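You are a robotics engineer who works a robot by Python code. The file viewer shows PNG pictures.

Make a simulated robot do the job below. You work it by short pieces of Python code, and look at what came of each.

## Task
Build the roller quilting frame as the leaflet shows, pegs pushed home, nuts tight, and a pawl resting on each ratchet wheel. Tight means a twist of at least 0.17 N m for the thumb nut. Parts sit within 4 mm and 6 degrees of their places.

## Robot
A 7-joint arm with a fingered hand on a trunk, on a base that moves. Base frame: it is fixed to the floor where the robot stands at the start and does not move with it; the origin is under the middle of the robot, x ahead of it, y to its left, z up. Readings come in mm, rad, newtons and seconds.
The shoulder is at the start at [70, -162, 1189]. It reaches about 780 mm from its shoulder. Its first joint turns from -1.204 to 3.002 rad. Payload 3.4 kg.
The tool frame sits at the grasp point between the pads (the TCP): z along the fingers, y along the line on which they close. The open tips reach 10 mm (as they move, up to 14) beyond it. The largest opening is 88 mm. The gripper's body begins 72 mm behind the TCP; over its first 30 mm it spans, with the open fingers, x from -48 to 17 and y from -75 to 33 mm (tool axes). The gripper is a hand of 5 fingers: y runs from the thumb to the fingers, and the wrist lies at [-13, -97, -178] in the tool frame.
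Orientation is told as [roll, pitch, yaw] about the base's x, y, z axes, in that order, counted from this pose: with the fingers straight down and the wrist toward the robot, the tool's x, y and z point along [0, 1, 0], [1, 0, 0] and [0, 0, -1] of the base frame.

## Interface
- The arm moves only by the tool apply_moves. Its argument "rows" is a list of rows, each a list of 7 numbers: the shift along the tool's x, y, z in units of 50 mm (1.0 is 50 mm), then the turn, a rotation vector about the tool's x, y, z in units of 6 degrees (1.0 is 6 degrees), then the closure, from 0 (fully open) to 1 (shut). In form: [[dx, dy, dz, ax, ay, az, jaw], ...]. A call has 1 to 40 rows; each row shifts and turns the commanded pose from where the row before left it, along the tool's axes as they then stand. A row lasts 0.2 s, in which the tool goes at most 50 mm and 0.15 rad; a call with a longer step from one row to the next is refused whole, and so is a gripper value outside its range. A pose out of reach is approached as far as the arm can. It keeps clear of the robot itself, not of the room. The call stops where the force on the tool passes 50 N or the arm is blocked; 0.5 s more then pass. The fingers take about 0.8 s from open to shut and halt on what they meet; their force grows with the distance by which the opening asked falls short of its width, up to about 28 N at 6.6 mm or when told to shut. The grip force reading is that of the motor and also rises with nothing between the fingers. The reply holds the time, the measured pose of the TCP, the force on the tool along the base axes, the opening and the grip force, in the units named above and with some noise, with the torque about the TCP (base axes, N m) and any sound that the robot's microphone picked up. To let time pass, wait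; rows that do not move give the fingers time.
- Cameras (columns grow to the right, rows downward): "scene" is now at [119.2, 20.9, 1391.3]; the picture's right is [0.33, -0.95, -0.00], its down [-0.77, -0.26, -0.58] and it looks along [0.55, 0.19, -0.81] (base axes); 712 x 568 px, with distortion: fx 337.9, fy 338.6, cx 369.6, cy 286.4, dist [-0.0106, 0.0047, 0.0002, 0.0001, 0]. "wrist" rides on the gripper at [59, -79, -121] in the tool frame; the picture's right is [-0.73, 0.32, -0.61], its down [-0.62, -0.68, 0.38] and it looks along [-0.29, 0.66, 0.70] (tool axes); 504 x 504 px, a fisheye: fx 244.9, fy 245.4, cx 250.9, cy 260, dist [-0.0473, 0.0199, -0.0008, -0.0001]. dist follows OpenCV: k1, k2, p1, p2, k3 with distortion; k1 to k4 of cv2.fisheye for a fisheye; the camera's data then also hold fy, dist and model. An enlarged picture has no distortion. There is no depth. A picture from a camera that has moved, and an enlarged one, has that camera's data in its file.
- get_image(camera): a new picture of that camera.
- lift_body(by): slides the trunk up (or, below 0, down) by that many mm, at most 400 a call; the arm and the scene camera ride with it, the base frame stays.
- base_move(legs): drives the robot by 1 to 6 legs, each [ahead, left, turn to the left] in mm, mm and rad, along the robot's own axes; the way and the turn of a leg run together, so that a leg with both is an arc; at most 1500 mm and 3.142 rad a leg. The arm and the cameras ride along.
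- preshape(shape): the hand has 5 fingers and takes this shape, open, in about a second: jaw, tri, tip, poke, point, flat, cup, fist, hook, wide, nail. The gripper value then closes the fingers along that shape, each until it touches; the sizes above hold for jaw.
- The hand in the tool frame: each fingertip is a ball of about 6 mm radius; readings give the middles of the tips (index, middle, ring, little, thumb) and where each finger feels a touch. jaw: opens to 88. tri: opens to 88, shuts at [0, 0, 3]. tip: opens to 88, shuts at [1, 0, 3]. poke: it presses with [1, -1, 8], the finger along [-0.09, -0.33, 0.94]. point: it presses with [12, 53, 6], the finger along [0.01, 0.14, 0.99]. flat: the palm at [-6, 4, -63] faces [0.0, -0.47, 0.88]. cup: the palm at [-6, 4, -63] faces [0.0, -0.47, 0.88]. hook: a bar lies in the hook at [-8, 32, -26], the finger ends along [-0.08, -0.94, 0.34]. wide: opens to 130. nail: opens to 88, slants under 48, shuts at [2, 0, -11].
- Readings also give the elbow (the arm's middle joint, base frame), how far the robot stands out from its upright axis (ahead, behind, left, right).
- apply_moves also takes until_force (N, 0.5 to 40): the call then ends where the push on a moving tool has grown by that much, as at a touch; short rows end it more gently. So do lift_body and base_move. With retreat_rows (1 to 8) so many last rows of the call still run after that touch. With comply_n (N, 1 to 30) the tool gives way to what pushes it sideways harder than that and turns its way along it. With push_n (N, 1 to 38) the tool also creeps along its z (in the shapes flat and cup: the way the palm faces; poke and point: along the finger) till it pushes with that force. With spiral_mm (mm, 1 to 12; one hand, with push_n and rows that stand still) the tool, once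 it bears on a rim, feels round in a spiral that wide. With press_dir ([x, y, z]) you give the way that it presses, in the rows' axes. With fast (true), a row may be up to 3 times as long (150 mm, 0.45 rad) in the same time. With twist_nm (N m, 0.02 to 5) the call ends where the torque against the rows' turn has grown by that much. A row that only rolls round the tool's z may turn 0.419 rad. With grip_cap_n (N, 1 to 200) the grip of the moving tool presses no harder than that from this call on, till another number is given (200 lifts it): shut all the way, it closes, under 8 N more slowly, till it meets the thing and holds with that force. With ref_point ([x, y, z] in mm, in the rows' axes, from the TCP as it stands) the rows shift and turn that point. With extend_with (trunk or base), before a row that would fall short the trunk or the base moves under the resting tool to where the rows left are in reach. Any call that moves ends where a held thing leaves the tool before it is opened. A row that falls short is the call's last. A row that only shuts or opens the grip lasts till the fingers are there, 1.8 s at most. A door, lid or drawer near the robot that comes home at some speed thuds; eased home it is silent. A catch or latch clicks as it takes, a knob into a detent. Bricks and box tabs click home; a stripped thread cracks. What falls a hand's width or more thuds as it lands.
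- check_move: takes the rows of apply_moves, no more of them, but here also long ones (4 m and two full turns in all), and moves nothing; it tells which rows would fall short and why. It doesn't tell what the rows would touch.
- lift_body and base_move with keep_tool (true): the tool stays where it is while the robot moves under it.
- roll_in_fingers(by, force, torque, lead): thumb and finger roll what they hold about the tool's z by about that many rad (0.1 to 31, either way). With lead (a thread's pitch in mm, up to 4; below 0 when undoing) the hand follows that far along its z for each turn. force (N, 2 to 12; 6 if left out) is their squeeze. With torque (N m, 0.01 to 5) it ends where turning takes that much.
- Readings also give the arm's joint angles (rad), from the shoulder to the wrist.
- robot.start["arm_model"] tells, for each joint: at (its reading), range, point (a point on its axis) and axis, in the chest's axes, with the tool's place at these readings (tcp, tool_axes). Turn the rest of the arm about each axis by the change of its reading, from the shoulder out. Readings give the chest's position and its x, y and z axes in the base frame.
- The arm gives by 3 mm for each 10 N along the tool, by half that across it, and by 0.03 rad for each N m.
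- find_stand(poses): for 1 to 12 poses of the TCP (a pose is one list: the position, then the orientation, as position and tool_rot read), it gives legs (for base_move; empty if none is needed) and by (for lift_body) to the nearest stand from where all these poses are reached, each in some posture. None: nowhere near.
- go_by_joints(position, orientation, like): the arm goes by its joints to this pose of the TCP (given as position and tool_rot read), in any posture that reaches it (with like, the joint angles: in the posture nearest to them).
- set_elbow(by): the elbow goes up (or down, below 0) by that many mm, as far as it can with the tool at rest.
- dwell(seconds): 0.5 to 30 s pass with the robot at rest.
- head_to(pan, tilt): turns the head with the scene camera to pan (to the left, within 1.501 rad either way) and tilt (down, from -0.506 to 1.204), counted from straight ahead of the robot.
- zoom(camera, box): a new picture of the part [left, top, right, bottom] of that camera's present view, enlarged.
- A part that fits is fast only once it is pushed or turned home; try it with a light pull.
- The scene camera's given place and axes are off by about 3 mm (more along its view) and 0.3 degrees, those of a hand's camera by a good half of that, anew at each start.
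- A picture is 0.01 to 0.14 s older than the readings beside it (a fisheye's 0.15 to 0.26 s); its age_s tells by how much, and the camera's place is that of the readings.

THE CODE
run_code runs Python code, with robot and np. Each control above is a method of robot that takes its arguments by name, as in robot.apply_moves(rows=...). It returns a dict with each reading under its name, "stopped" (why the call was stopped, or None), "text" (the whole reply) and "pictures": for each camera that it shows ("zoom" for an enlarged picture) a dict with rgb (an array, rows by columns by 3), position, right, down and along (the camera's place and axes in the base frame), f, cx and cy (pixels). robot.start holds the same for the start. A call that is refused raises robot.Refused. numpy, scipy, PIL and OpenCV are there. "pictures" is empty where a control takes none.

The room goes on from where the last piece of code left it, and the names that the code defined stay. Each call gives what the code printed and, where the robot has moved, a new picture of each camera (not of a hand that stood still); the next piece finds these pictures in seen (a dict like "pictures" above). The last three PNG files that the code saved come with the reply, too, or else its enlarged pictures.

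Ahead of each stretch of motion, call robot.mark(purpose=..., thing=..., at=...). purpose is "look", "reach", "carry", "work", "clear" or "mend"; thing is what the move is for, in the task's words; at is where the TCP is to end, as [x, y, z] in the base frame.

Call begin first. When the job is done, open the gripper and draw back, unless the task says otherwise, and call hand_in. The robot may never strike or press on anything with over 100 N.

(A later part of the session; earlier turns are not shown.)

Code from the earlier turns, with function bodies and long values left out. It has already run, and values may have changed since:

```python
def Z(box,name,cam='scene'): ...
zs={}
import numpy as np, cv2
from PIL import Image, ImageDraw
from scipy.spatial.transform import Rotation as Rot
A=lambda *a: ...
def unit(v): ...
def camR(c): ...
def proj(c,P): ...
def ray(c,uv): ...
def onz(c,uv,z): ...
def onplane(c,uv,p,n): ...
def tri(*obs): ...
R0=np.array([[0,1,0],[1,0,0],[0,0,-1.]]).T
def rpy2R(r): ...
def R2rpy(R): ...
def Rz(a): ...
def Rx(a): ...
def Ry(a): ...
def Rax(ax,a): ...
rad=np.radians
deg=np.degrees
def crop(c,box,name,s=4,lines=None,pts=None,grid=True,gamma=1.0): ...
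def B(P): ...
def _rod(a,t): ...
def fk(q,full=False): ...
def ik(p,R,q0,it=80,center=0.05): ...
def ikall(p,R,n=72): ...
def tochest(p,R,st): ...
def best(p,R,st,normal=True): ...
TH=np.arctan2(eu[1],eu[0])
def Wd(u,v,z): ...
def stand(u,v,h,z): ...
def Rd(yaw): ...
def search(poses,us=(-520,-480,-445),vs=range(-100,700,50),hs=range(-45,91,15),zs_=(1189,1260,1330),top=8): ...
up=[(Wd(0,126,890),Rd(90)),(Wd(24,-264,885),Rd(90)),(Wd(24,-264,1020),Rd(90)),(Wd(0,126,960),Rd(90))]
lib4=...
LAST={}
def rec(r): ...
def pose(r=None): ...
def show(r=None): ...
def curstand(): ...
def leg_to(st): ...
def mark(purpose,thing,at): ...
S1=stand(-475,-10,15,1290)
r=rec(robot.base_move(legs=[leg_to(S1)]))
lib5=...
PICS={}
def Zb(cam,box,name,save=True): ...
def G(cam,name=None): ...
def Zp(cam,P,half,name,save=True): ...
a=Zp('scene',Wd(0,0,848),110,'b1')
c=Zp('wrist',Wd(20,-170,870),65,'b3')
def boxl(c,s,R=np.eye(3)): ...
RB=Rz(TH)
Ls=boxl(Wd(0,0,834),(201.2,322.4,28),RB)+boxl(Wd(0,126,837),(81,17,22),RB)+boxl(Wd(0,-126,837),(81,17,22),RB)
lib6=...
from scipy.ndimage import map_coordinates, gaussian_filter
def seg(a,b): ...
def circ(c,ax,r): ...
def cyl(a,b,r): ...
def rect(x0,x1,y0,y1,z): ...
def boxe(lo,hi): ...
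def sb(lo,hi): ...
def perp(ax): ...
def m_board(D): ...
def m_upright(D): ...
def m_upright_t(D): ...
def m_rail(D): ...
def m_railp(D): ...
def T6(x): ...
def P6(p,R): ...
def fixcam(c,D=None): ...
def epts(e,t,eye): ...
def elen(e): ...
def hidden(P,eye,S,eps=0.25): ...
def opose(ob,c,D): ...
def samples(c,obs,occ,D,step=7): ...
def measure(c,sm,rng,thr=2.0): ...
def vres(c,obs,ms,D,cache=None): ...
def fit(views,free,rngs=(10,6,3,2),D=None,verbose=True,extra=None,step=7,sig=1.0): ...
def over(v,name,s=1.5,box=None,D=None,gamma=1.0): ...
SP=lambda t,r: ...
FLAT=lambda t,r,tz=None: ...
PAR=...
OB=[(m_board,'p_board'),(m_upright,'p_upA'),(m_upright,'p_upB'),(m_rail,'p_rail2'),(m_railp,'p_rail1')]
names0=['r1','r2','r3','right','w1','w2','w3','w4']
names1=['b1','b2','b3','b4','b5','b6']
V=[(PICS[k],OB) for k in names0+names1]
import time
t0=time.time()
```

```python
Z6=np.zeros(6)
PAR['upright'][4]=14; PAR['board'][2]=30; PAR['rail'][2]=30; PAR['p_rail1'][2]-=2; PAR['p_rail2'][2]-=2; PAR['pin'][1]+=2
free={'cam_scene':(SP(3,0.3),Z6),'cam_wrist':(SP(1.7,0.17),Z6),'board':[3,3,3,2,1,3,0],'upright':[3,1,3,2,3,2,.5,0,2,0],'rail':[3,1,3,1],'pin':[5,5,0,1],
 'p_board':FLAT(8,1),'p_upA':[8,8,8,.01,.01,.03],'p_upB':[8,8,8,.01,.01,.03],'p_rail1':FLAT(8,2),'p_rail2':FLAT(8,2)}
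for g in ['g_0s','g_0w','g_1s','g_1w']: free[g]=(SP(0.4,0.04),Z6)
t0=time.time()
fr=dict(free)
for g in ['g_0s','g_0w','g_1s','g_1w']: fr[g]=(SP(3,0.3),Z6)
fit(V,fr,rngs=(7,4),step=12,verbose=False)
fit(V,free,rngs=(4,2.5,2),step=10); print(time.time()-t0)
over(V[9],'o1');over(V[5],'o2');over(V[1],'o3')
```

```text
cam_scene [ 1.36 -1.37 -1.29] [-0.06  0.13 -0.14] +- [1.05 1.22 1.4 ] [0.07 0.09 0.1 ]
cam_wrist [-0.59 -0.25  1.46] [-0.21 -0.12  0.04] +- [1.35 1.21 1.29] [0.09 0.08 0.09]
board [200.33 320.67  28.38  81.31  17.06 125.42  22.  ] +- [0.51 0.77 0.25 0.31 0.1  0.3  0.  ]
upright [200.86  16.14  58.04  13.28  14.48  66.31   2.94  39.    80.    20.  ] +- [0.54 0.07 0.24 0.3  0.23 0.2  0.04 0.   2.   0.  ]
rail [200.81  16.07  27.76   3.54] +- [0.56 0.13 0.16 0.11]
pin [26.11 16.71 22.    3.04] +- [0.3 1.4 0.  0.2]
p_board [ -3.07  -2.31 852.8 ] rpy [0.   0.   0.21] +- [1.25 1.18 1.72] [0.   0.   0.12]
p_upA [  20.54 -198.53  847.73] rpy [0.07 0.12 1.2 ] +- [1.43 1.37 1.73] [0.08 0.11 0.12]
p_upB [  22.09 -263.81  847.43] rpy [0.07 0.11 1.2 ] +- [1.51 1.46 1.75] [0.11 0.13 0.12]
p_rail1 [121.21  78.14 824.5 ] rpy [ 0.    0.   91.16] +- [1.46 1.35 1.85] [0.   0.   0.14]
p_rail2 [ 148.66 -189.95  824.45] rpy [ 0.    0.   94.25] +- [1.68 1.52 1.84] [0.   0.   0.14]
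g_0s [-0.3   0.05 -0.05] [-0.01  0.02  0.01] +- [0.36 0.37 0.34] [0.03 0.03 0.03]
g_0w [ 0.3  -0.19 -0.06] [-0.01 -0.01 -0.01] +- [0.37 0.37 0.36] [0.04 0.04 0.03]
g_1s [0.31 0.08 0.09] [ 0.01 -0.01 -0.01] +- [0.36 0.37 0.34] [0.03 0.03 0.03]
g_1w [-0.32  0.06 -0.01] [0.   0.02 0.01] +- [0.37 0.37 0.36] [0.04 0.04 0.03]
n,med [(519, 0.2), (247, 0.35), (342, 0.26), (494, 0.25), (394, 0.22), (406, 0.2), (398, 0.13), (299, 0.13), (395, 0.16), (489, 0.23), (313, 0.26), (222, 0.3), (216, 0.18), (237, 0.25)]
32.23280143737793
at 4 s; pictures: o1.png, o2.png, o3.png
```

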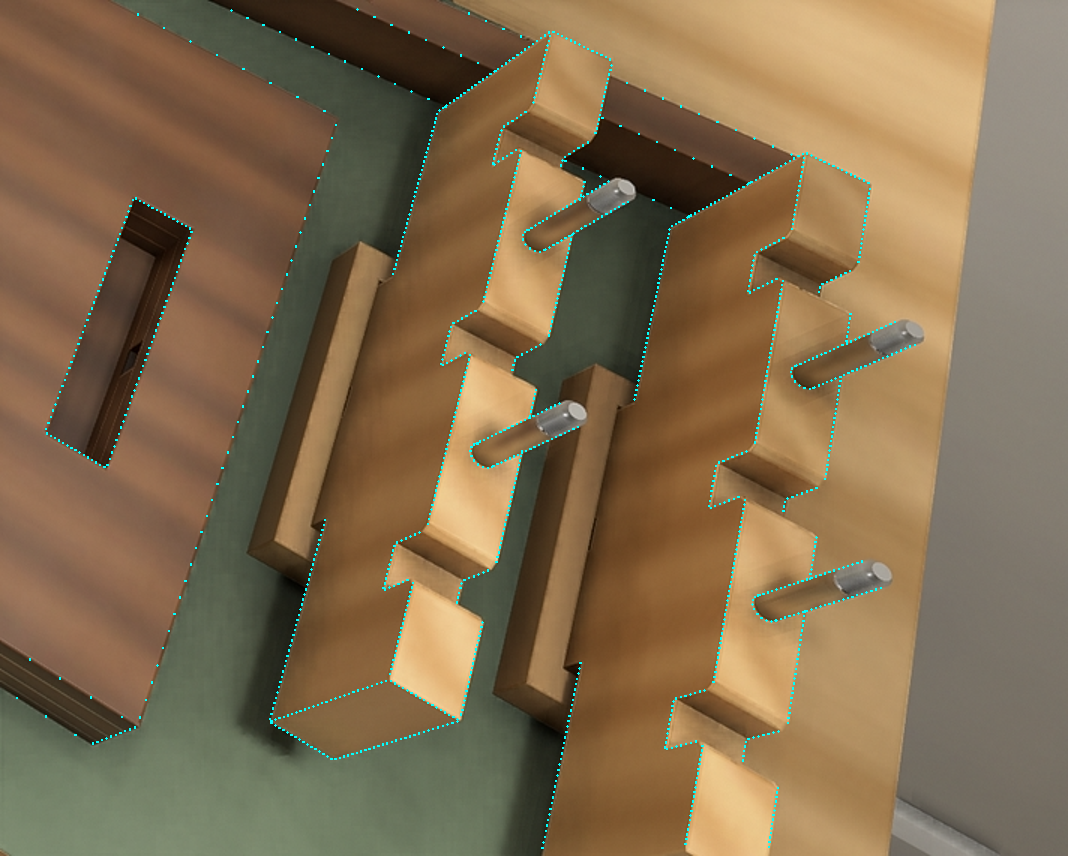

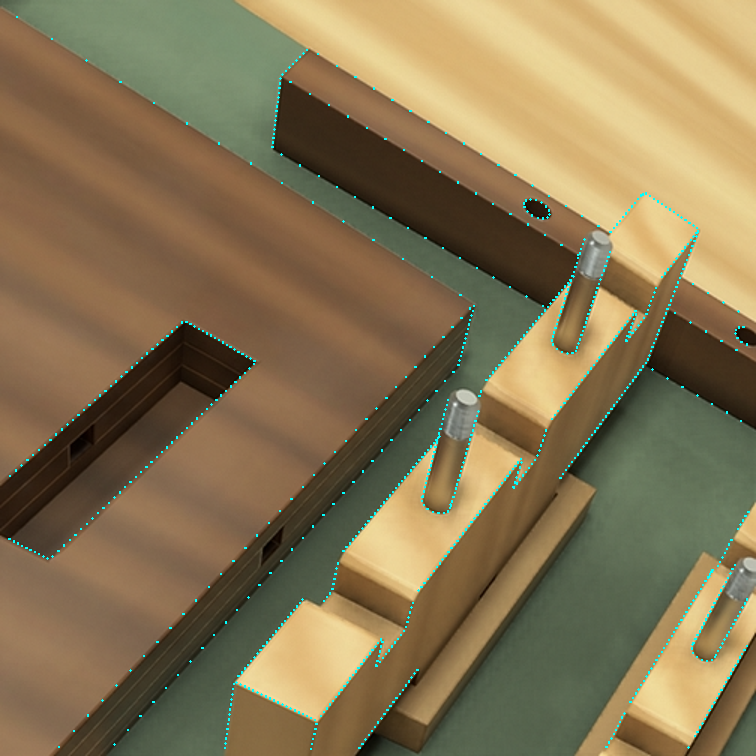

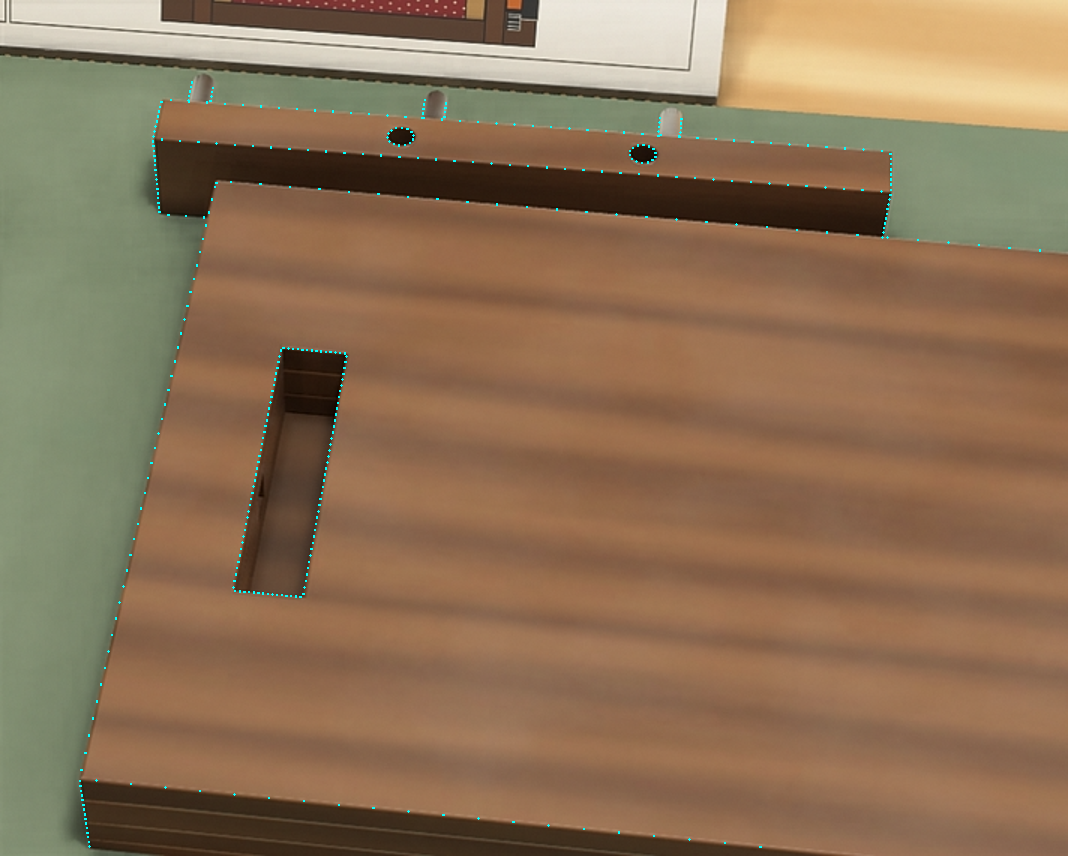

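```python
# re-centre the working frame on the fitted board
o=PAR['p_board'][:3].copy(); _R=T6(PAR['p_board'])[1]; eu=_R[:,0].copy(); ev=_R[:,1].copy(); TH=np.arctan2(eu[1],eu[0]); RB=Rz(TH)
def B(P): P=A(P); return np.stack([(P-o)@eu,(P-o)@ev,P[...,2]],-1)
def chest():
    ax=A(LAST['chest axes']); cp=LAST['chest position']; return (cp[0],cp[1],np.arctan2(-ax[1,0],ax[0,0]) if ax[0,1]*LAST['robot x, y, heading'][2]>=0 else np.arctan2(ax[1,0],ax[0,0]),cp[2])
print(chest())
def fam(p,R,st,sg=-1,top=1):
    Q,El,m=ikall(*tochest(p,R,st)); ok=(Q[:,1]<1.5)&(Q[:,5]*sg>0)&((El[:,1]<-150)|(El[:,0]>280))
    if not ok.any(): return None
    i=np.argmax(np.where(ok,m,-9)); return round(float(m[i]),2),Q[i],El[i]
pB,RBup=T6(PAR['p_upB']); print(B(pB))
st=chest()
for P in [B(pB)+A(0,0,170),B(pB)+A(0,0,40),(0,125,960),(0,125,893),(24,-196,888),(0,-125,893)]:
    print(P,fam(Wd(*P),Rd(91),st,-1),fam(Wd(*P),Rd(91),st,1))
def jpath(q0,q1,st,n=10):
    for t in np.linspace(0,1,n+1):
        p,R,P,_=fk(A(q0)+t*(A(q1)-A(q0)),True); w=lambda x:B(Rz(st[2])@x+A(st[0],st[1],st[3]))
        print(round(t,1),w(p),'elbow',w(P[3]),'rpy',deg(R2rpy(Rz(st[2]-TH)@R)))
jpath(LAST['joint angles'],fam(Wd(*(B(pB)+A(0,0,170))),Rd(91),st,-1)[1],st)
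```

```text
(138.7, -28.4, np.float64(0.4793453980838298), 1288.2)
[  24.18 -261.59  847.43]
[  24.18 -261.59 1017.43] (0.34, array([ 1.83,  1.37, -2.22,  1.48,  2.37, -1.07, -1.57]), array([ 153.94, -457.83,    4.6 ])) (0.34, array([ 1.83,  1.37, -2.22,  1.48, -0.77,  1.07,  1.57]), array([ 153.94, -457.83,    4.6 ]))
[  24.18 -261.59  887.43] (0.43, array([ 0.93,  1.21, -1.51,  1.2 ,  2.34, -0.98, -1.78]), array([ 180.04, -438.14,  -79.05])) (0.5, array([ 1.18,  1.2 , -1.9 ,  1.2 , -0.61,  0.91,  1.26]), array([ 194.13, -436.99,  -59.99]))
(0, 125, 960) (0.74, array([ 1.32,  0.56, -1.73,  1.6 ,  1.56, -0.67, -0.36]), array([ 337.08, -298.7 ,  -72.68])) (0.35, array([ 1.62,  0.45, -2.2 ,  1.6 , -1.18,  0.34,  2.66]), array([ 358.91, -271.67,   -1.47]))
(0, 125, 893) (0.82, array([ 1.18,  0.5 , -1.73,  1.45,  1.56, -0.59, -0.49]), array([ 330.99, -282.3 , -113.04])) (0.44, array([ 0.82,  0.46, -1.15,  1.45, -1.89,  0.96,  2.57]), array([ 289.42, -272.2 , -187.35]))
(24, -196, 888) (0.58, array([ 1.02,  1.16, -1.61,  1.37,  2.25, -0.83, -1.58]), array([ 196.61, -431.25,  -78.18])) (0.62, array([ 1.15,  1.15, -1.8 ,  1.37, -0.79,  0.79,  1.51]), array([ 204.37, -430.53,  -66.98]))
(0, -125, 893) (0.75, array([ 1.09,  1.12, -1.69,  1.6 ,  2.05, -0.67, -1.26]), array([ 209.5 , -425.31,  -76.64])) (0.75, array([ 1.09,  1.12, -1.69,  1.6 , -1.09,  0.67,  1.88]), array([ 209.5 , -425.31,  -76.64]))
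0.0 [  56.64 -177.35 1239.67] elbow [-240.18 -368.58 1468.29] rpy [-0.06  0.05 15.31]
0.1 [  49.88 -245.77 1230.18] elbow [-268.98 -395.13 1449.12] rpy [-0.85  1.47 13.94]
0.2 [  35.79 -296.41 1207.22] elbow [-290.33 -416.76 1422.39] rpy [ 0.25  3.4  15.05]
0.3 [  20.56 -327.01 1174.23] elbow [-302.71 -432.76 1391.15] rpy [ 2.68  5.12 18.92]
0.4 [   8.29 -338.33 1136.47] elbow [-305.55 -442.86 1358.79] rpy [ 5.71  5.94 25.45]
0.5 [   0.81 -333.77 1099.32] elbow [-299.28 -447.21 1328.71] rpy [ 8.49  5.48 34.17]
0.6 [  -1.8  -318.45 1066.96] elbow [-285.25 -446.37 1303.94] rpy [10.15  3.86 44.47]
0.7 [  -0.25 -298.29 1041.89] elbow [-265.55 -441.21 1286.9 ] rpy [10.09  1.68 55.78]
0.8 [   4.72 -279.08 1025.16] elbow [-242.8  -432.86 1279.16] rpy [ 8.14 -0.21 67.63]
0.9 [  12.79 -265.77 1017.06] elbow [-219.83 -422.5  1281.41] rpy [ 4.59 -0.94 79.57]
1.0 [  23.92 -262.06 1017.86] elbow [-199.5  -411.34 1293.42] rpy [ 0.06  0.11 91.07]
at 4 s; pictures: none, as the robot has not moved
```

```python
pre=Wd(24.2,-261.6,990); Rg=Rd(91)
mark('reach','upright',Wd(24.2,-261.6,888))
rec(robot.head_to(pan=-0.42,tilt=1.0))
ql=fam(pre,Rg,chest(),-1)[1]
r=rec(robot.go_by_joints(position=pre.tolist(),orientation=R2rpy(Rg).tolist(),like=ql.tolist())); show(); print(r['chest position'],r['elbow'],r['fingertips'])
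```

```text
t 9.3 B [  24.25 -262.65  988.8 ] rpy [-0.29 -0.06 90.94] F [-0.53 -0.09 -0.2 ] T [ 0.01  0.06 -0.01] w 87.8 g 0.1 q [ 1.53  1.38 -1.94  1.46  2.33 -1.05 -1.58] stop: None
[137.4, -27.9, 1286.6] [486.7, -361.6, 1270.0] [[5.5, 49.1, 1.7], [-9.8, 50.3, 3.1], [-23.3, 50.2, -0.2], [-35.4, 46.7, -15.5], [0.9, -49.8, 1.4]]
at 9 s; pictures: scene, wrist
```

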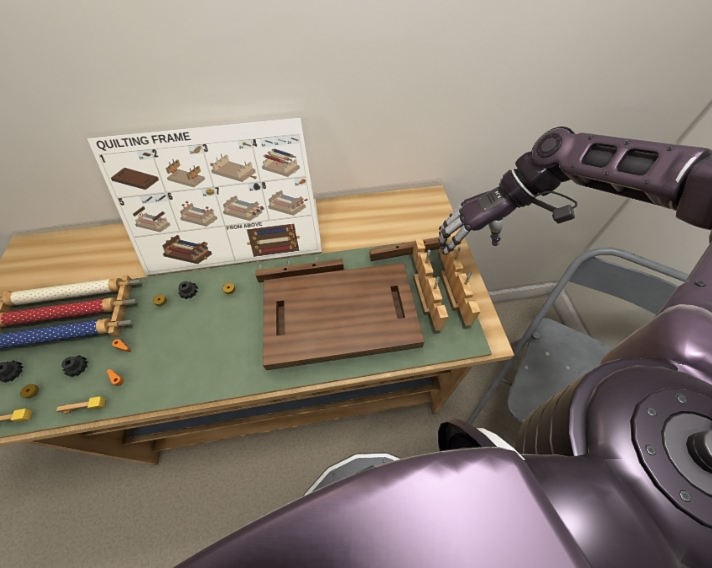

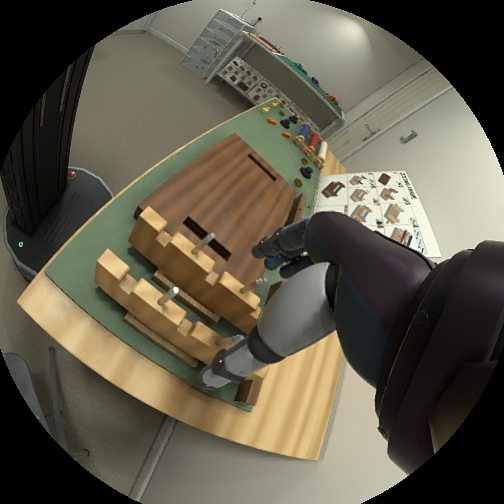

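```python
h1=Zb('scene',[425,165,555,270],'h1')
c1=Zp('wrist',Wd(10,-220,880),85,'c1',False); c2=Zp('wrist',Wd(0,0,850),80,'c2',False); c3=G('wrist','c3')
c4=Zp('scene',Wd(10,30,850),85,'c4',False); c5=Zp('scene',Wd(10,-190,860),60,'c5',False)
# rough hand mask from a capsule model in the tool frame
lib7=r'''
def handmask(c,pad=0):
    st=c['st']; tp,tR=pose(st); cc=fixcam(c); H,Wi=c['rgb'].shape[:2]; M=np.zeros((H,Wi),np.uint8); tips=A(st['fingertips'])
    caps=[]
    for i in range(4):
        kn=A([8,-8,-23,-38][i],22,-68); mid=(tips[i]+kn)/2+A(0,10,0); caps+=[(tips[i],mid,8.5),(mid,kn,11)]
    tb=A(3,-32,-80); mid=(tips[4]+tb)/2+A(0,-7,0); caps+=[(tips[4],mid,8.5),(mid,tb,15)]
    caps+=[((-15,10,-80),(-13,-50,-125),36),((-13,-50,-125),(-13,-97,-178),42)]
    if c['cam']=='scene': caps+=[((59,-79,-121),(20,-80,-150),25)]
    for a,b,r in caps:
        for t in np.linspace(0,1,14):
            P=tp+tR@(A(a)+t*(A(b)-A(a))); d=P-cc['position']; L=np.linalg.norm(d)
            if L<r+pad+1 or d@cc['along']<=0: continue
            x,y=perp(d); an=np.linspace(0,2*np.pi,16)[:,None]; rr=(r+pad)/np.sqrt(1-((r+pad)/L)**2)
            Q=P+rr*(np.cos(an)*x+np.sin(an)*y)
            if ((Q-cc['position'])@cc['along']).min()<=1 and c.get('model')!='fisheye': continue
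            cv2.fillPoly(M,[np.clip(proj(cc,Q),-5000,5000).astype(np.int32)],1)
    c['mask']=M>0; return c
def setgrp(names,g):
    for k in names:
        c=PICS[k]; c['grp']='g_'+g+c['cam'][0]; PAR.setdefault(c['grp'],np.zeros(6)); handmask(c)
'''
open('lib7.py','w').write(lib7); exec(lib7)
names2=['c1','c2','c3','c4','c5']; setgrp(names2,'2')
V2=[(PICS[k],OB) for k in names2]
for g in ['g_2s','g_2w']: fit([v for v in V2 if v[0]['grp']==g],{g:(SP(3,0.3),Z6)},rngs=(14,8,4),step=12)
im=c3['rgb'].copy(); im[c3['mask']]=im[c3['mask']]//2+np.array([100,0,0],np.uint8); Image.fromarray(im).save('o2.png')
over(V2[0],'o1')
```

```text
g_2s [ 0.49  0.77 -0.32] [-0.07  0.03  0.01] +- [0.54 0.83 0.48] [0.06 0.05 0.03]
n,med [(352, 0.16), (434, 0.2)]
g_2w [ 1.89 -1.29 -1.48] [ 0.13 -0.01  0.02] +- [0.31 0.16 0.34] [0.05 0.08 0.04]
n,med [(267, 0.26), (186, 0.26), (139, 0.27)]
at 9 s; pictures: h1.png, o2.png, o1.png
```

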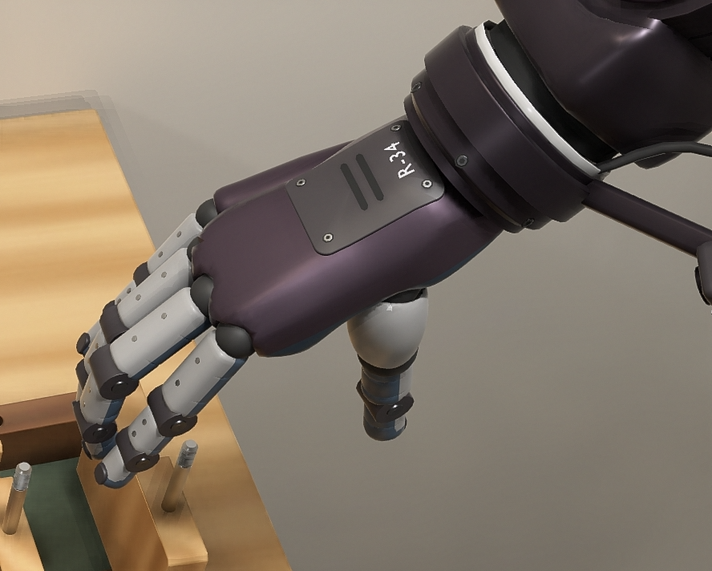

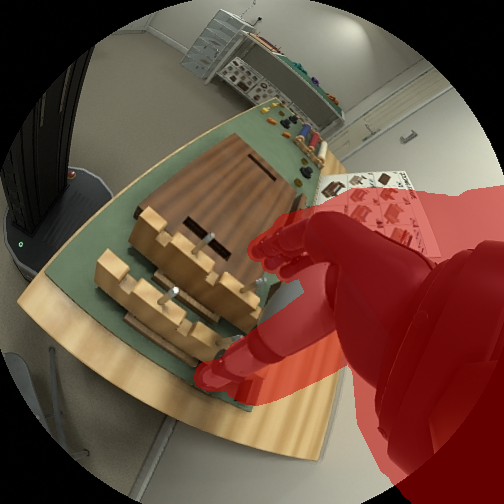

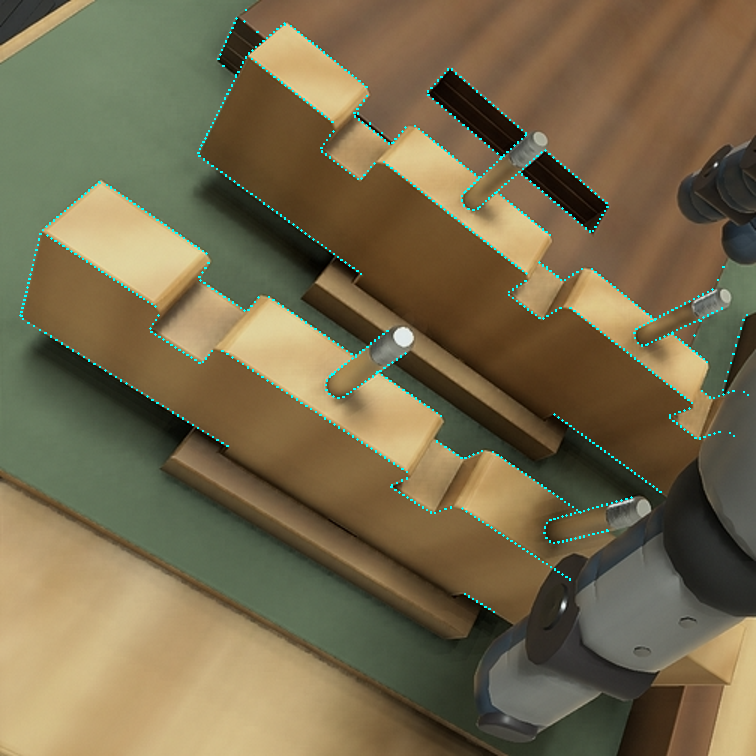

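```python
def m_upright(D):  # origin: middle of the shoulder plane
    w,t,h,nw,nd,sp,sr,sh,tw,td=D['upright']
    xs=[-w/2,-sp-nw/2,-sp+nw/2,-nw/2,nw/2,sp-nw/2,sp+nw/2,w/2]; E=[]; S=[sb((-w/2,-t/2,0),(w/2,t/2,h-nd)),sb((-tw/2,-t/2,-td),(tw/2,t/2,1))]
    for i in range(4):
        a,b=xs[2*i],xs[2*i+1]; S.append(sb((a,-t/2,0),(b,t/2,h)))
        for y in (-t/2,t/2): E.append(seg((a+2,y,h),(b-2,y,h)))
    for x in (-w/2,w/2):
        E+=[seg((x,-t/2,h),(x,t/2,h)),seg((x,-t/2,0),(x,t/2,0))]
        for y in (-t/2,t/2): E+=[seg((x,y,0),(x,y,h)),seg((x,y,0),(np.sign(x)*tw/2,y,0))]
    for x in (-sp,0,sp):
        for y in (-t/2,t/2): E+=[seg((x-nw/2,y,h-nd),(x+nw/2,y,h-nd)),seg((x-nw/2,y,h-nd),(x-nw/2,y,h-3)),seg((x+nw/2,y,h-nd),(x+nw/2,y,h-3))]
    for x in (-sp/2,sp/2):
        E+=[cyl((x,0,h),(x,0,h+sh-3),sr),circ((x,0,h),(0,0,1),sr)]; S.append(('y',A(x,0,h),A(x,0,h+sh),sr))
    return E,S
OB=[(m_board,'p_board'),(m_upright,'p_upA'),(m_upright,'p_upB'),(m_rail,'p_rail2'),(m_railp,'p_rail1')]
V=[(PICS[k],OB) for k in names0+names1+names2]
PAR['board']=A(200,320,28,81,17,125,22); PAR['upright']=A(200,16,58,13,14.4,66,3,39,80,23); PAR['rail']=A(200,16,28,3.5)
free={'cam_scene':(SP(3,0.3),Z6),'cam_wrist':(SP(1.7,0.17),Z6),'board':[.3,.3,.3,1,1,.3,0],'upright':[.3,.1,.5,1,1,.2,.1,0,0,0],'rail':[.3,.1,.5,1],'pin':[5,5,0,1],
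 'p_board':FLAT(8,1),'p_upA':[8,8,8,.01,.01,.03],'p_upB':[8,8,8,.01,.01,.03],'p_rail1':FLAT(8,2),'p_rail2':FLAT(8,2)}
for g in ['g_0s','g_0w','g_1s','g_1w','g_2s','g_2w']: free[g]=(SP(0.25,0.03),Z6)
fit(V,free,rngs=(3,2),step=12)
F_=lambda k:fixcam(PICS[k])
for n,obs in [('A near',[(F_('c1'),(539/1.5-.17,139/1.5-.17)),(F_('b2'),(383,274)),(F_('r1'),(321,214)),(F_('w2'),(309,266))]),('B near',[(F_('c1'),(403/1.5-.17,336/1.5-.17)),(F_('b2'),(587,382)),(F_('r1'),(513,228))])]:
    P,e=tri(*obs); print(n,B(P),e)
```

```text
cam_scene [ 0.6  -1.14 -1.52] [-0.04  0.25 -0.09] +- [0.56 0.97 1.18] [0.05 0.05 0.06]
cam_wrist [-0.93  0.43  0.43] [-0.24 -0.05  0.11] +- [0.88 0.62 0.98] [0.06 0.05 0.05]
board [200.1  319.68  28.16  81.18  17.09 125.13  22.  ] +- [0.16 0.19 0.18 0.24 0.09 0.09 0.  ]
upright [200.2   16.06  58.    13.12  14.37  66.09   2.94  39.    80.    23.  ] +- [0.19 0.05 0.17 0.28 0.2  0.1  0.03 0.   0.   0.  ]
rail [200.13  16.02  27.69   3.54] +- [0.21 0.07 0.13 0.09]
pin [25.97 17.01 22.    3.07] +- [0.27 1.05 0.   0.19]
p_board [ -0.97  -0.75 854.38] rpy [ 0.    0.   -0.07] +- [0.37 0.32 1.38] [0.   0.   0.07]
p_upA [  21.4  -196.66  849.61] rpy [0.02 0.05 0.9 ] +- [0.31 0.33 1.39] [0.07 0.09 0.07]
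p_upB [  22.49 -261.74  849.48] rpy [0.01 0.05 0.9 ] +- [0.33 0.34 1.4 ] [0.09 0.11 0.07]
p_rail1 [123.51  78.86 826.19] rpy [ 0.    0.   90.89] +- [0.51 0.44 1.45] [0.  0.  0.1]
p_rail2 [ 149.33 -188.7   826.47] rpy [ 0.    0.   93.99] +- [0.42 0.44 1.45] [0.  0.  0.1]
g_0s [-0.18  0.03  0.07] [ 0.    0.01 -0.  ] +- [0.21 0.22 0.21] [0.02 0.02 0.02]
g_0w [ 0.28 -0.06  0.07] [-0.   -0.03 -0.01] +- [0.23 0.23 0.22] [0.03 0.03 0.03]
g_1s [0.19 0.03 0.  ] [ 0.01 -0.01 -0.01] +- [0.23 0.23 0.22] [0.02 0.02 0.02]
g_1w [-0.32 -0.05  0.02] [-0.01  0.04  0.  ] +- [0.23 0.23 0.23] [0.03 0.03 0.03]
g_2s [-0.    0.03 -0.06] [-0.01  0.01  0.01] +- [0.22 0.22 0.22] [0.02 0.02 0.02]
g_2w [ 0.03  0.03 -0.11] [ 0.   -0.01 -0.  ] +- [0.25 0.24 0.22] [0.03 0.03 0.03]
n,med [(423, 0.19), (230, 0.33), (301, 0.26), (399, 0.26), (335, 0.24), (356, 0.18), (333, 0.11), (257, 0.19), (352, 0.14), (403, 0.25), (271, 0.22), (194, 0.39), (204, 0.16), (213, 0.26), (257, 0.2), (184, 0.25), (134, 0.25), (353, 0.16), (431, 0.16)]
A near [ -11.55 -197.02  946.15] [0.1, 0.16, 0.17, 0.4]
B near [ -10.72 -262.34  946.74] [0.22, 0.16, 0.12]
at 9 s; pictures: none, as the robot has not moved
```

```python
lib8=r'''
from scipy.spatial.transform import Slerp
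JAW=[0.0]
def plan(wps,v=40,w=0.135,rnd=40,ease=2.0,endv=None,start=None):
    """wps: (p,R,jaw) with None = as before. Corners are rounded. Returns a list of poses, one per row."""
    p0,Ra=start or pose(); P=[p0]; Rs=[Ra]; J=[JAW[0]]
    for p,R,j in wps:
        P.append(P[-1] if p is None else A(p)); Rs.append(Rs[-1] if R is None else R); J.append(J[-1] if j is None else j)
    n=len(P)-1; P=np.array(P); sl=Slerp(np.arange(n+1),Rot.from_matrix(Rs)); L=np.maximum(np.linalg.norm(np.diff(P,axis=0),axis=1),1e-6)
    rn=np.broadcast_to(rnd,max(n-1,1)); ts=np.linspace(0,n,200*n+1)
    X=np.stack([np.interp(ts,np.arange(n+1),P[:,k]) for k in range(3)],1)
    for i in range(1,n):
        a=min(rn[i-1]/L[i-1],.5); b=min(rn[i-1]/L[i],.5)
        if a<=0 or b<=0: continue
        k=(ts>i-a)&(ts<i+b); t=np.where(ts[k]<i,.5*(ts[k]-i+a)/a,.5+.5*(ts[k]-i)/b)[:,None]
        X[k]=(1-t)**2*(P[i]+a*(P[i-1]-P[i]))+2*t*(1-t)*P[i]+t*t*(P[i]+b*(P[i+1]-P[i]))
    RR=sl(ts); dj=np.abs(np.diff(np.interp(ts,np.arange(n+1),J)))
    ds=np.maximum(np.maximum(np.linalg.norm(np.diff(X,axis=0),axis=1)/v,(RR[1:]*RR[:-1].inv()).magnitude()/w),dj/0.25)+1e-9
    s=np.r_[0,np.cumsum(ds)]; S=s[-1]; sm=(s[1:]+s[:-1])/2
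    sp=np.minimum(1,np.minimum(np.sqrt(2*sm/ease+1e-6),np.sqrt(2*(S-sm)/(ease*1.5)+1e-6))) if ease else np.ones_like(sm)
    T=np.r_[0,np.cumsum(ds/sp)]; N=max(1,int(np.ceil(T[-1]))); tk=np.interp(np.linspace(0,T[-1],N+1)[1:],T,ts)
    return [(A([np.interp(t,ts,X[:,k]) for k in range(3)]),sl(min(t,n)).as_matrix(),float(np.interp(t,np.arange(n+1),J))) for t in tk]
def torows(ps,start=None):
    p,R=start or pose(); rows=[]
    for q,Q,j in ps:
        rows.append([float(x) for x in np.r_[R.T@(q-p)/50,Rot.from_matrix(R.T@Q).as_rotvec()/rad(6),np.clip(j,0,1)]]); p,R=q,Q
    return rows
def run(rows,quiet=False,**kw):
    for i in range(0,len(rows),40):
        r=rec(robot.apply_moves(rows=rows[i:i+40],**kw)); JAW[0]=rows[i:i+40][-1][6]
        if r['stopped']: break
    if not quiet: show()
    return r
def chk(rows):
    return robot.check_move(rows=rows if len(rows)<=40 else rows[:40])['text']
def go(wps,v=40,w=0.135,rnd=40,ease=2.0,tail=None,quiet=False,**kw):
    rows=torows(plan(wps,v,w,rnd,ease))+(tail or [])
    return run(rows,quiet,**kw)
def still(j=None,n=1): return [[0,0,0,0,0,0,JAW[0] if j is None else j]]*n
def nudge(d,n=1,dR=None,j=None,quiet=False,**kw):
    """shift by d (board axes) in n even rows"""
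    p,R=pose(); dw=RB@A(d); j=JAW[0] if j is None else j
    rv=np.zeros(3) if dR is None else RB@rad(A(dR))
    return run(torows([(p+dw*(i+1)/n,Rot.from_rotvec(rv*(i+1)/n).as_matrix()@R,j) for i in range(n)]),quiet,**kw)
def Fb(r=None): r=r or LAST; return RB.T@A(r['wrist_force'])
'''
open('lib8.py','w').write(lib8); exec(lib8)
pB,RBup=T6(PAR['p_upB']); Rg=Rz(rad(90)+np.arctan2(RBup[1,0],RBup[0,0]))@R0
g=pB+A(0,0,58-18)
rows=torows(plan([(g+A(0,0,45),Rg,0.5),(g,Rg,0.55)],v=25)); print(len(rows),chk(rows))
r=run(rows); print(B(g),r['fingertips'])
```

```text
7 every row is in reach
fingertips at the last pose, as now bent (base frame): [[655.0, -123.0, 889.0], [668.0, -119.0, 888.0], [682.0, -116.0, 891.0], [695.0, -115.0, 906.0], [682.0, -218.0, 890.0]]
t 11.1 B [  21.53 -260.12  890.5 ] rpy [ 0.46 -0.29 90.94] F [-0.66 -0.68 -0.3 ] T [-0.01  0.01  0.03] w 37.7 g 0.0 q [ 1.21  1.22 -1.91  1.24  2.52 -0.91 -1.85] stop: None
    {"joints allow a turn about the tool's z of": [0.698, -1.571]}
[  22.49 -261.74  889.48] [[4.4, 24.1, 4.0], [-8.4, 26.4, 3.4], [-22.2, 27.0, -0.3], [-36.6, 28.6, -9.8], [-0.2, -26.2, 3.3]]
at 11 s; pictures: scene, wrist
```

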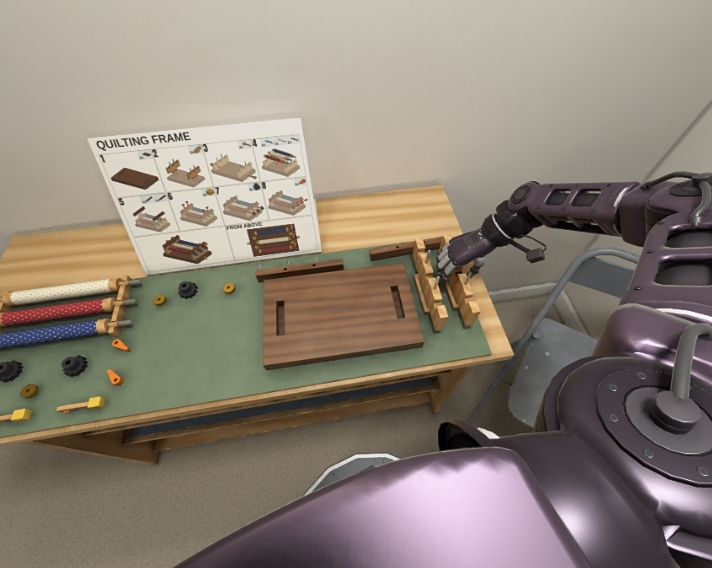

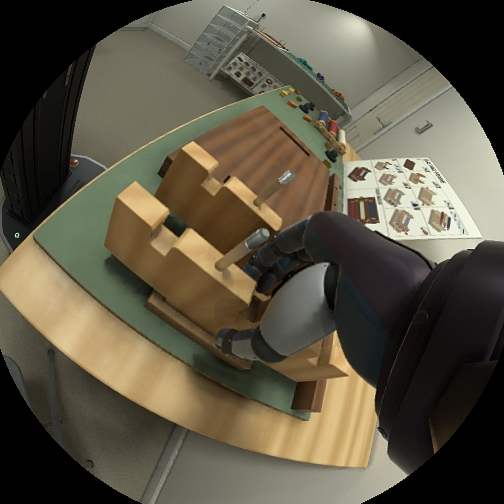

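```python
Zp('wrist',Wd(-20,-255,890),100,'d1',False); G('wrist','d2'); Zp('scene',Wd(10,-220,880),60,'d3',False)
setgrp(['d1','d2','d3'],'3'); V3=[(PICS[k],OB) for k in ['d1','d2','d3']]
for gg in ['g_3s','g_3w']: fit([v for v in V3 if v[0]['grp']==gg],{gg:(SP(1,0.1),Z6)},rngs=(8,4,2),step=10)
ps=[(g,Rg,0.68),(g,Rg,0.68),(g,Rg,1.0)]
r=run(torows(ps)); print(r['text'])
```

```text
g_3s [ 0.09  0.08 -0.05] [-0.01  0.01  0.  ] +- [0.53 0.66 0.61] [0.05 0.05 0.04]
n,med [(436, 0.17)]
g_3w [-0.73 -0.59  0.95] [ 0.06  0.03 -0.02] +- [0.2  0.18 0.23] [0.06 0.07 0.06]
n,med [(241, 0.26), (167, 0.29)]
t 13.5 B [  22.52 -263.1   890.  ] rpy [ 0.    0.23 91.34] F [0.15 2.12 0.3 ] T [-0.02  0.    0.23] w 6.7 g 28.3 q [ 1.21  1.21 -1.91  1.24  2.51 -0.9  -1.86] stop: None
    {'mean force': [-0.3, 0.99, -0.1], 'touch': [[5.1, 3.7, 2.5], [-11.1, 3.8, 2.7], [-22.6, 4.3, 0.2], [-35.4, 3.1, -10.5], [0.3, -11.9, 2.1]], "joints allow a turn about the tool's z of": [0.698, -1.571]}
time: 13.5
position: [672.0, -171.8, 890.0]
tool_rot: [0.0, 0.004, 1.807]
wrist_force: [-0.3, 2.1, 0.3]
mean force: [-0.3, 0.99, -0.1]
wrist_torque: [-0.02, 0.0, 0.23]
width: 6.7
grip_force: 28.3
shape: jaw
fingertips: [[5.0, 7.0, 2.6], [-11.2, 7.7, 3.0], [-22.6, 8.3, 0.5], [-35.9, 6.0, -9.7], [-0.4, -15.1, 2.7]]
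touch: [[5.1, 3.7, 2.5], [-11.1, 3.8, 2.7], [-22.6, 4.3, 0.2], [-35.4, 3.1, -10.5], [0.3, -11.9, 2.1]]
joint angles: [1.211, 1.213, -1.911, 1.236, 2.513, -0.904, -1.857]
elbow: [511.7, -328.7, 1230.0]
joints allow a turn about the tool's z of: [0.698, -1.571]
trunk travel left (down, up): [-774.0, 166.0]
robot x, y, heading: [136.9, -22.9, 0.478]
stands out: [464.0, 261.0, 261.0, 532.0]
chest position: [138.5, -28.3, 1286.2]
chest axes: [[0.8873, 0.4612, -0.0004], [-0.4612, 0.8873, 0.002], [0.0013, -0.0016, 1.0]]
head pan, tilt: [-0.421, 1.002]
at 14 s; pictures: scene, wrist, 058_zoom.png, 061_zoom.png
```

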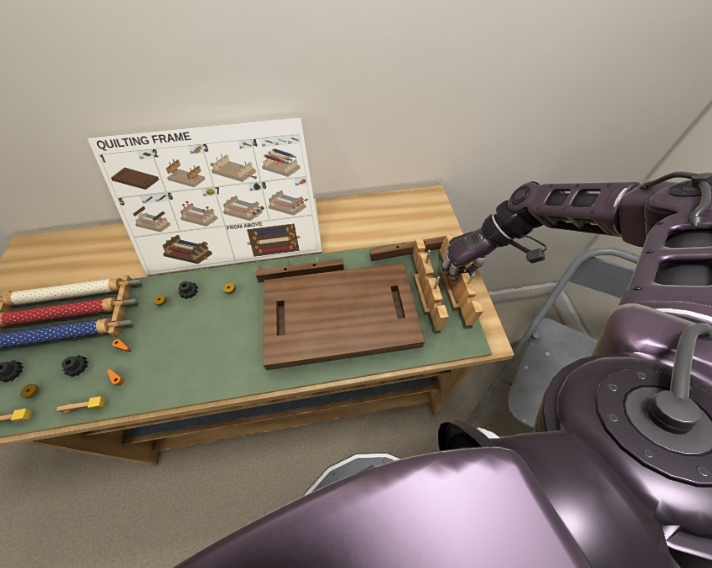

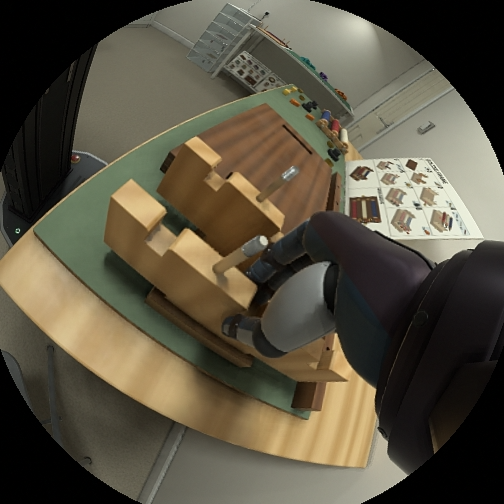

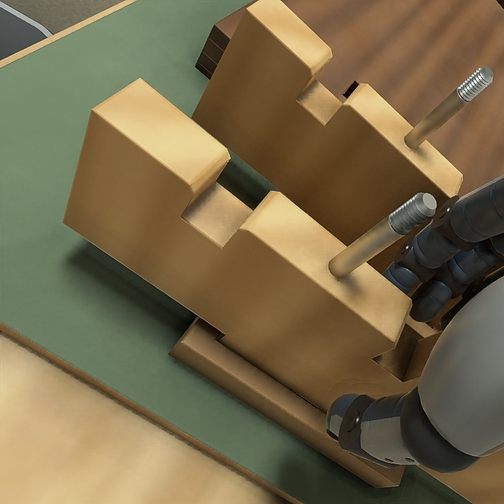

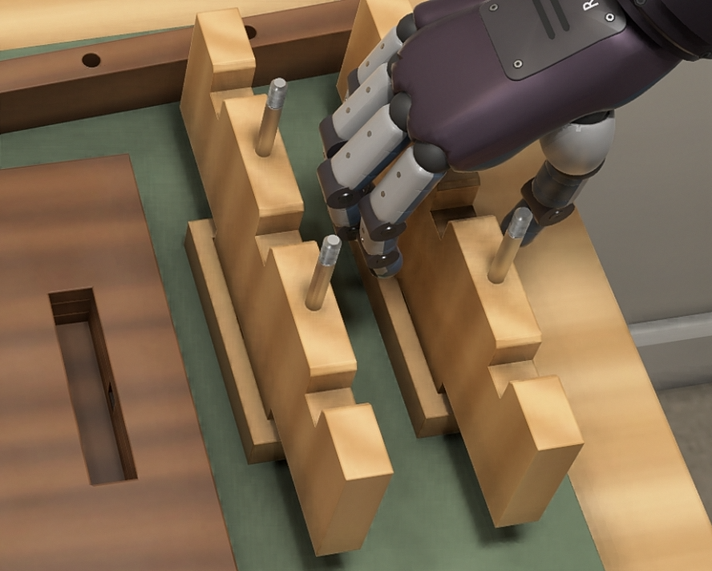

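```python
Zp('wrist',Wd(-20,-255,890),100,'e1',False); G('wrist','e2'); Zp('scene',Wd(10,-240,880),60,'e3',False)
setgrp(['e1','e2','e3'],'4'); V4=[(PICS[k],OB) for k in ['e1','e2','e3']]
PAR['g_4w']=PAR['g_3w'].copy(); pB0=PAR['p_upB'].copy()
fit(V4,{'p_upB':SP(5,3),'g_4s':(SP(.3,.03),Z6),'g_4w':(SP(.7,.07),Z6)},rngs=(16,10,5,3,2),step=8)
over(V4[0],'o1'); over(V4[2],'o2')
```

```text
p_upB [  22.66 -263.05  850.28] rpy [ 4.59 -0.13  0.89] +- [0.18 0.14 0.23] [0.13 0.14 0.08]
g_4s [-0.02 -0.01 -0.01] [-0.  0.  0.] +- [0.24 0.23 0.26] [0.02 0.02 0.02]
g_4w [-0.2  -0.05 -0.48] [-0.02 -0.   -0.03] +- [0.2  0.21 0.21] [0.06 0.06 0.06]
n,med [(301, 0.23), (211, 0.27), (521, 0.15)]
at 14 s; pictures: o1.png, o2.png
```

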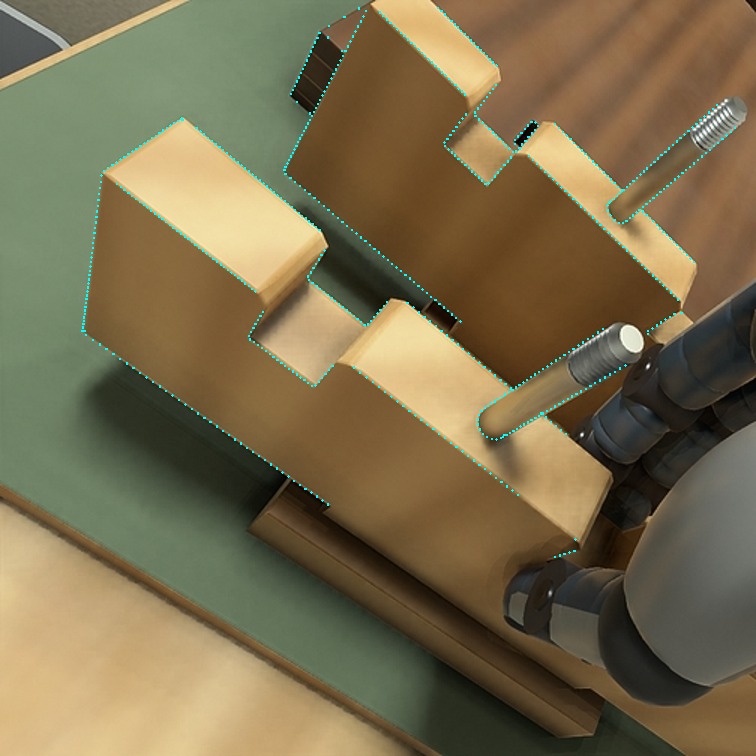

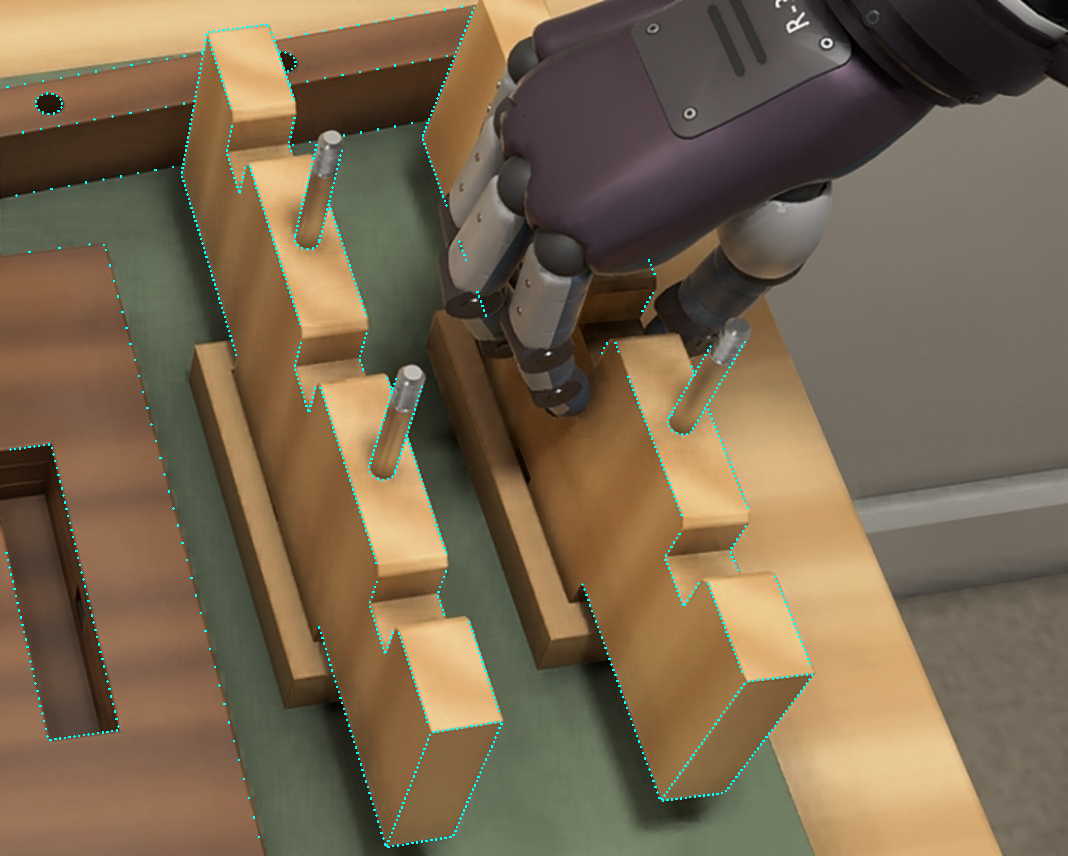

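```python
mark('carry','upright',Wd(0,125,895))
p,R=pose()
r=run(torows([(p+RB@A(0,1.5,1),R,1),(p+RB@A(0,3,5),R,1),(p+RB@A(0,3,13),R,1),(p+RB@A(0,3,22),R,1),(p+RB@A(0,3,30),R,1)]),until_force=15)
print(r['fingertips'])
```

```text
t 15.4 B [  22.22 -258.33  919.8 ] rpy [ 0.    0.34 90.88] F [ 0.16  0.27 -1.2 ] T [ 0.   -0.03  0.  ] w 6.0 g 28.2 q [ 1.32  1.26 -1.95  1.33  2.45 -0.92 -1.76] stop: None
    {'touch': [[5.5, 5.9, 4.2], [-8.8, 2.3, 2.3], [-22.2, 1.2, 0.2], [-35.4, -1.4, -9.7], [1.3, -11.0, 2.0]], "joints allow a turn about the tool's z of": [0.698, -1.222]}
[[4.2, 8.1, 4.4], [-9.2, 6.5, 3.2], [-23.5, 4.7, -0.9], [-35.7, 2.5, -9.4], [1.5, -13.8, 2.6]]
at 15 s; pictures: scene, wrist
```

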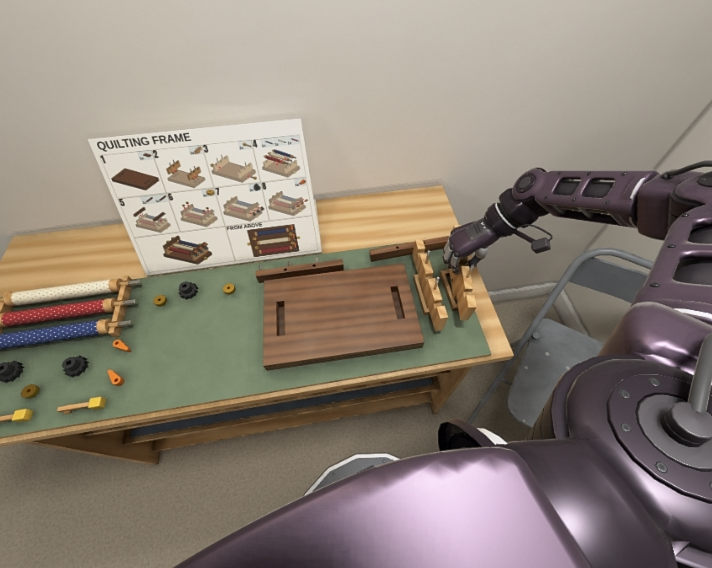

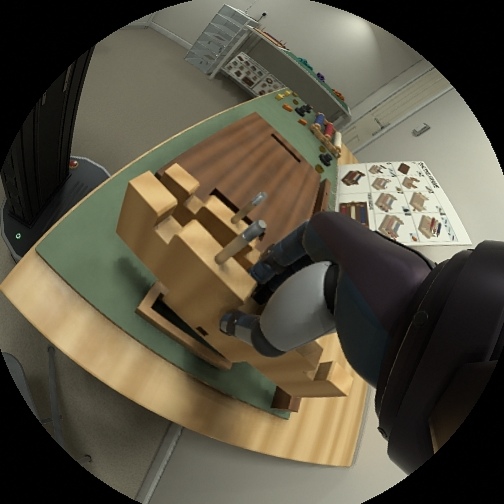

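```python
def toheld(pw,st=None):
    tp,tR=pose(st); p,R=T6(pw); return P6(tR.T@(p-tp),tR.T@R)
def toworld(ph,st=None):
    tp,tR=pose(st); p,R=T6(ph); return P6(tp+tR@p,tR@R)
def pw(x,n=''): print(n,B(x[:3]),'rpy',deg(Rot.from_matrix(RB.T@T6(x)[1]).as_euler('xyz')))
h=toheld(PAR['p_upB'],PICS['e1']['st']); p,R=T6(h); Q=Rz(rad(8)); piv=A(0,-3.5,3)
PAR['h_up']=P6(piv+Q@(p-piv)+A(0,.7,0),Q@R)
Zp('wrist',Wd(-15,-255,905),105,'f1',False); G('wrist','f2'); Zp('scene',Wd(10,-240,900),60,'f3',False)
setgrp(['f1','f2','f3'],'5'); OBh=[(m_upright_t,'h_up','held')]+[ob for ob in OB if ob[1]!='p_upB']
V5=[(PICS[k],OBh) for k in ['f1','f2','f3']]
fit(V5,{'h_up':SP(5,5),'g_5s':(SP(.3,.03),Z6),'g_5w':(SP(.5,.05),Z6)},rngs=(16,10,5,3,2),step=8)
pw(toworld(PAR['h_up']))
over(V5[0],'o1'); over(V5[2],'o2')
```

```text
h_up [-1.51 -3.29 40.22 -0.25  3.09 -0.05] +- [0.17 0.12 0.21 0.   0.   0.  ]
g_5s [-0.06 -0.   -0.01] [-0.  0. -0.] +- [0.24 0.23 0.27] [0.02 0.02 0.02]
g_5w [-0.34 -0.34 -0.58] [-0.03  0.    0.01] +- [0.19 0.2  0.22] [0.04 0.05 0.04]
n,med [(287, 0.27), (211, 0.26), (506, 0.14)]
 [  23.78 -261.83  879.6 ] rpy [ 1.68 -2.15 -8.54]
at 15 s; pictures: o1.png, o2.png
```

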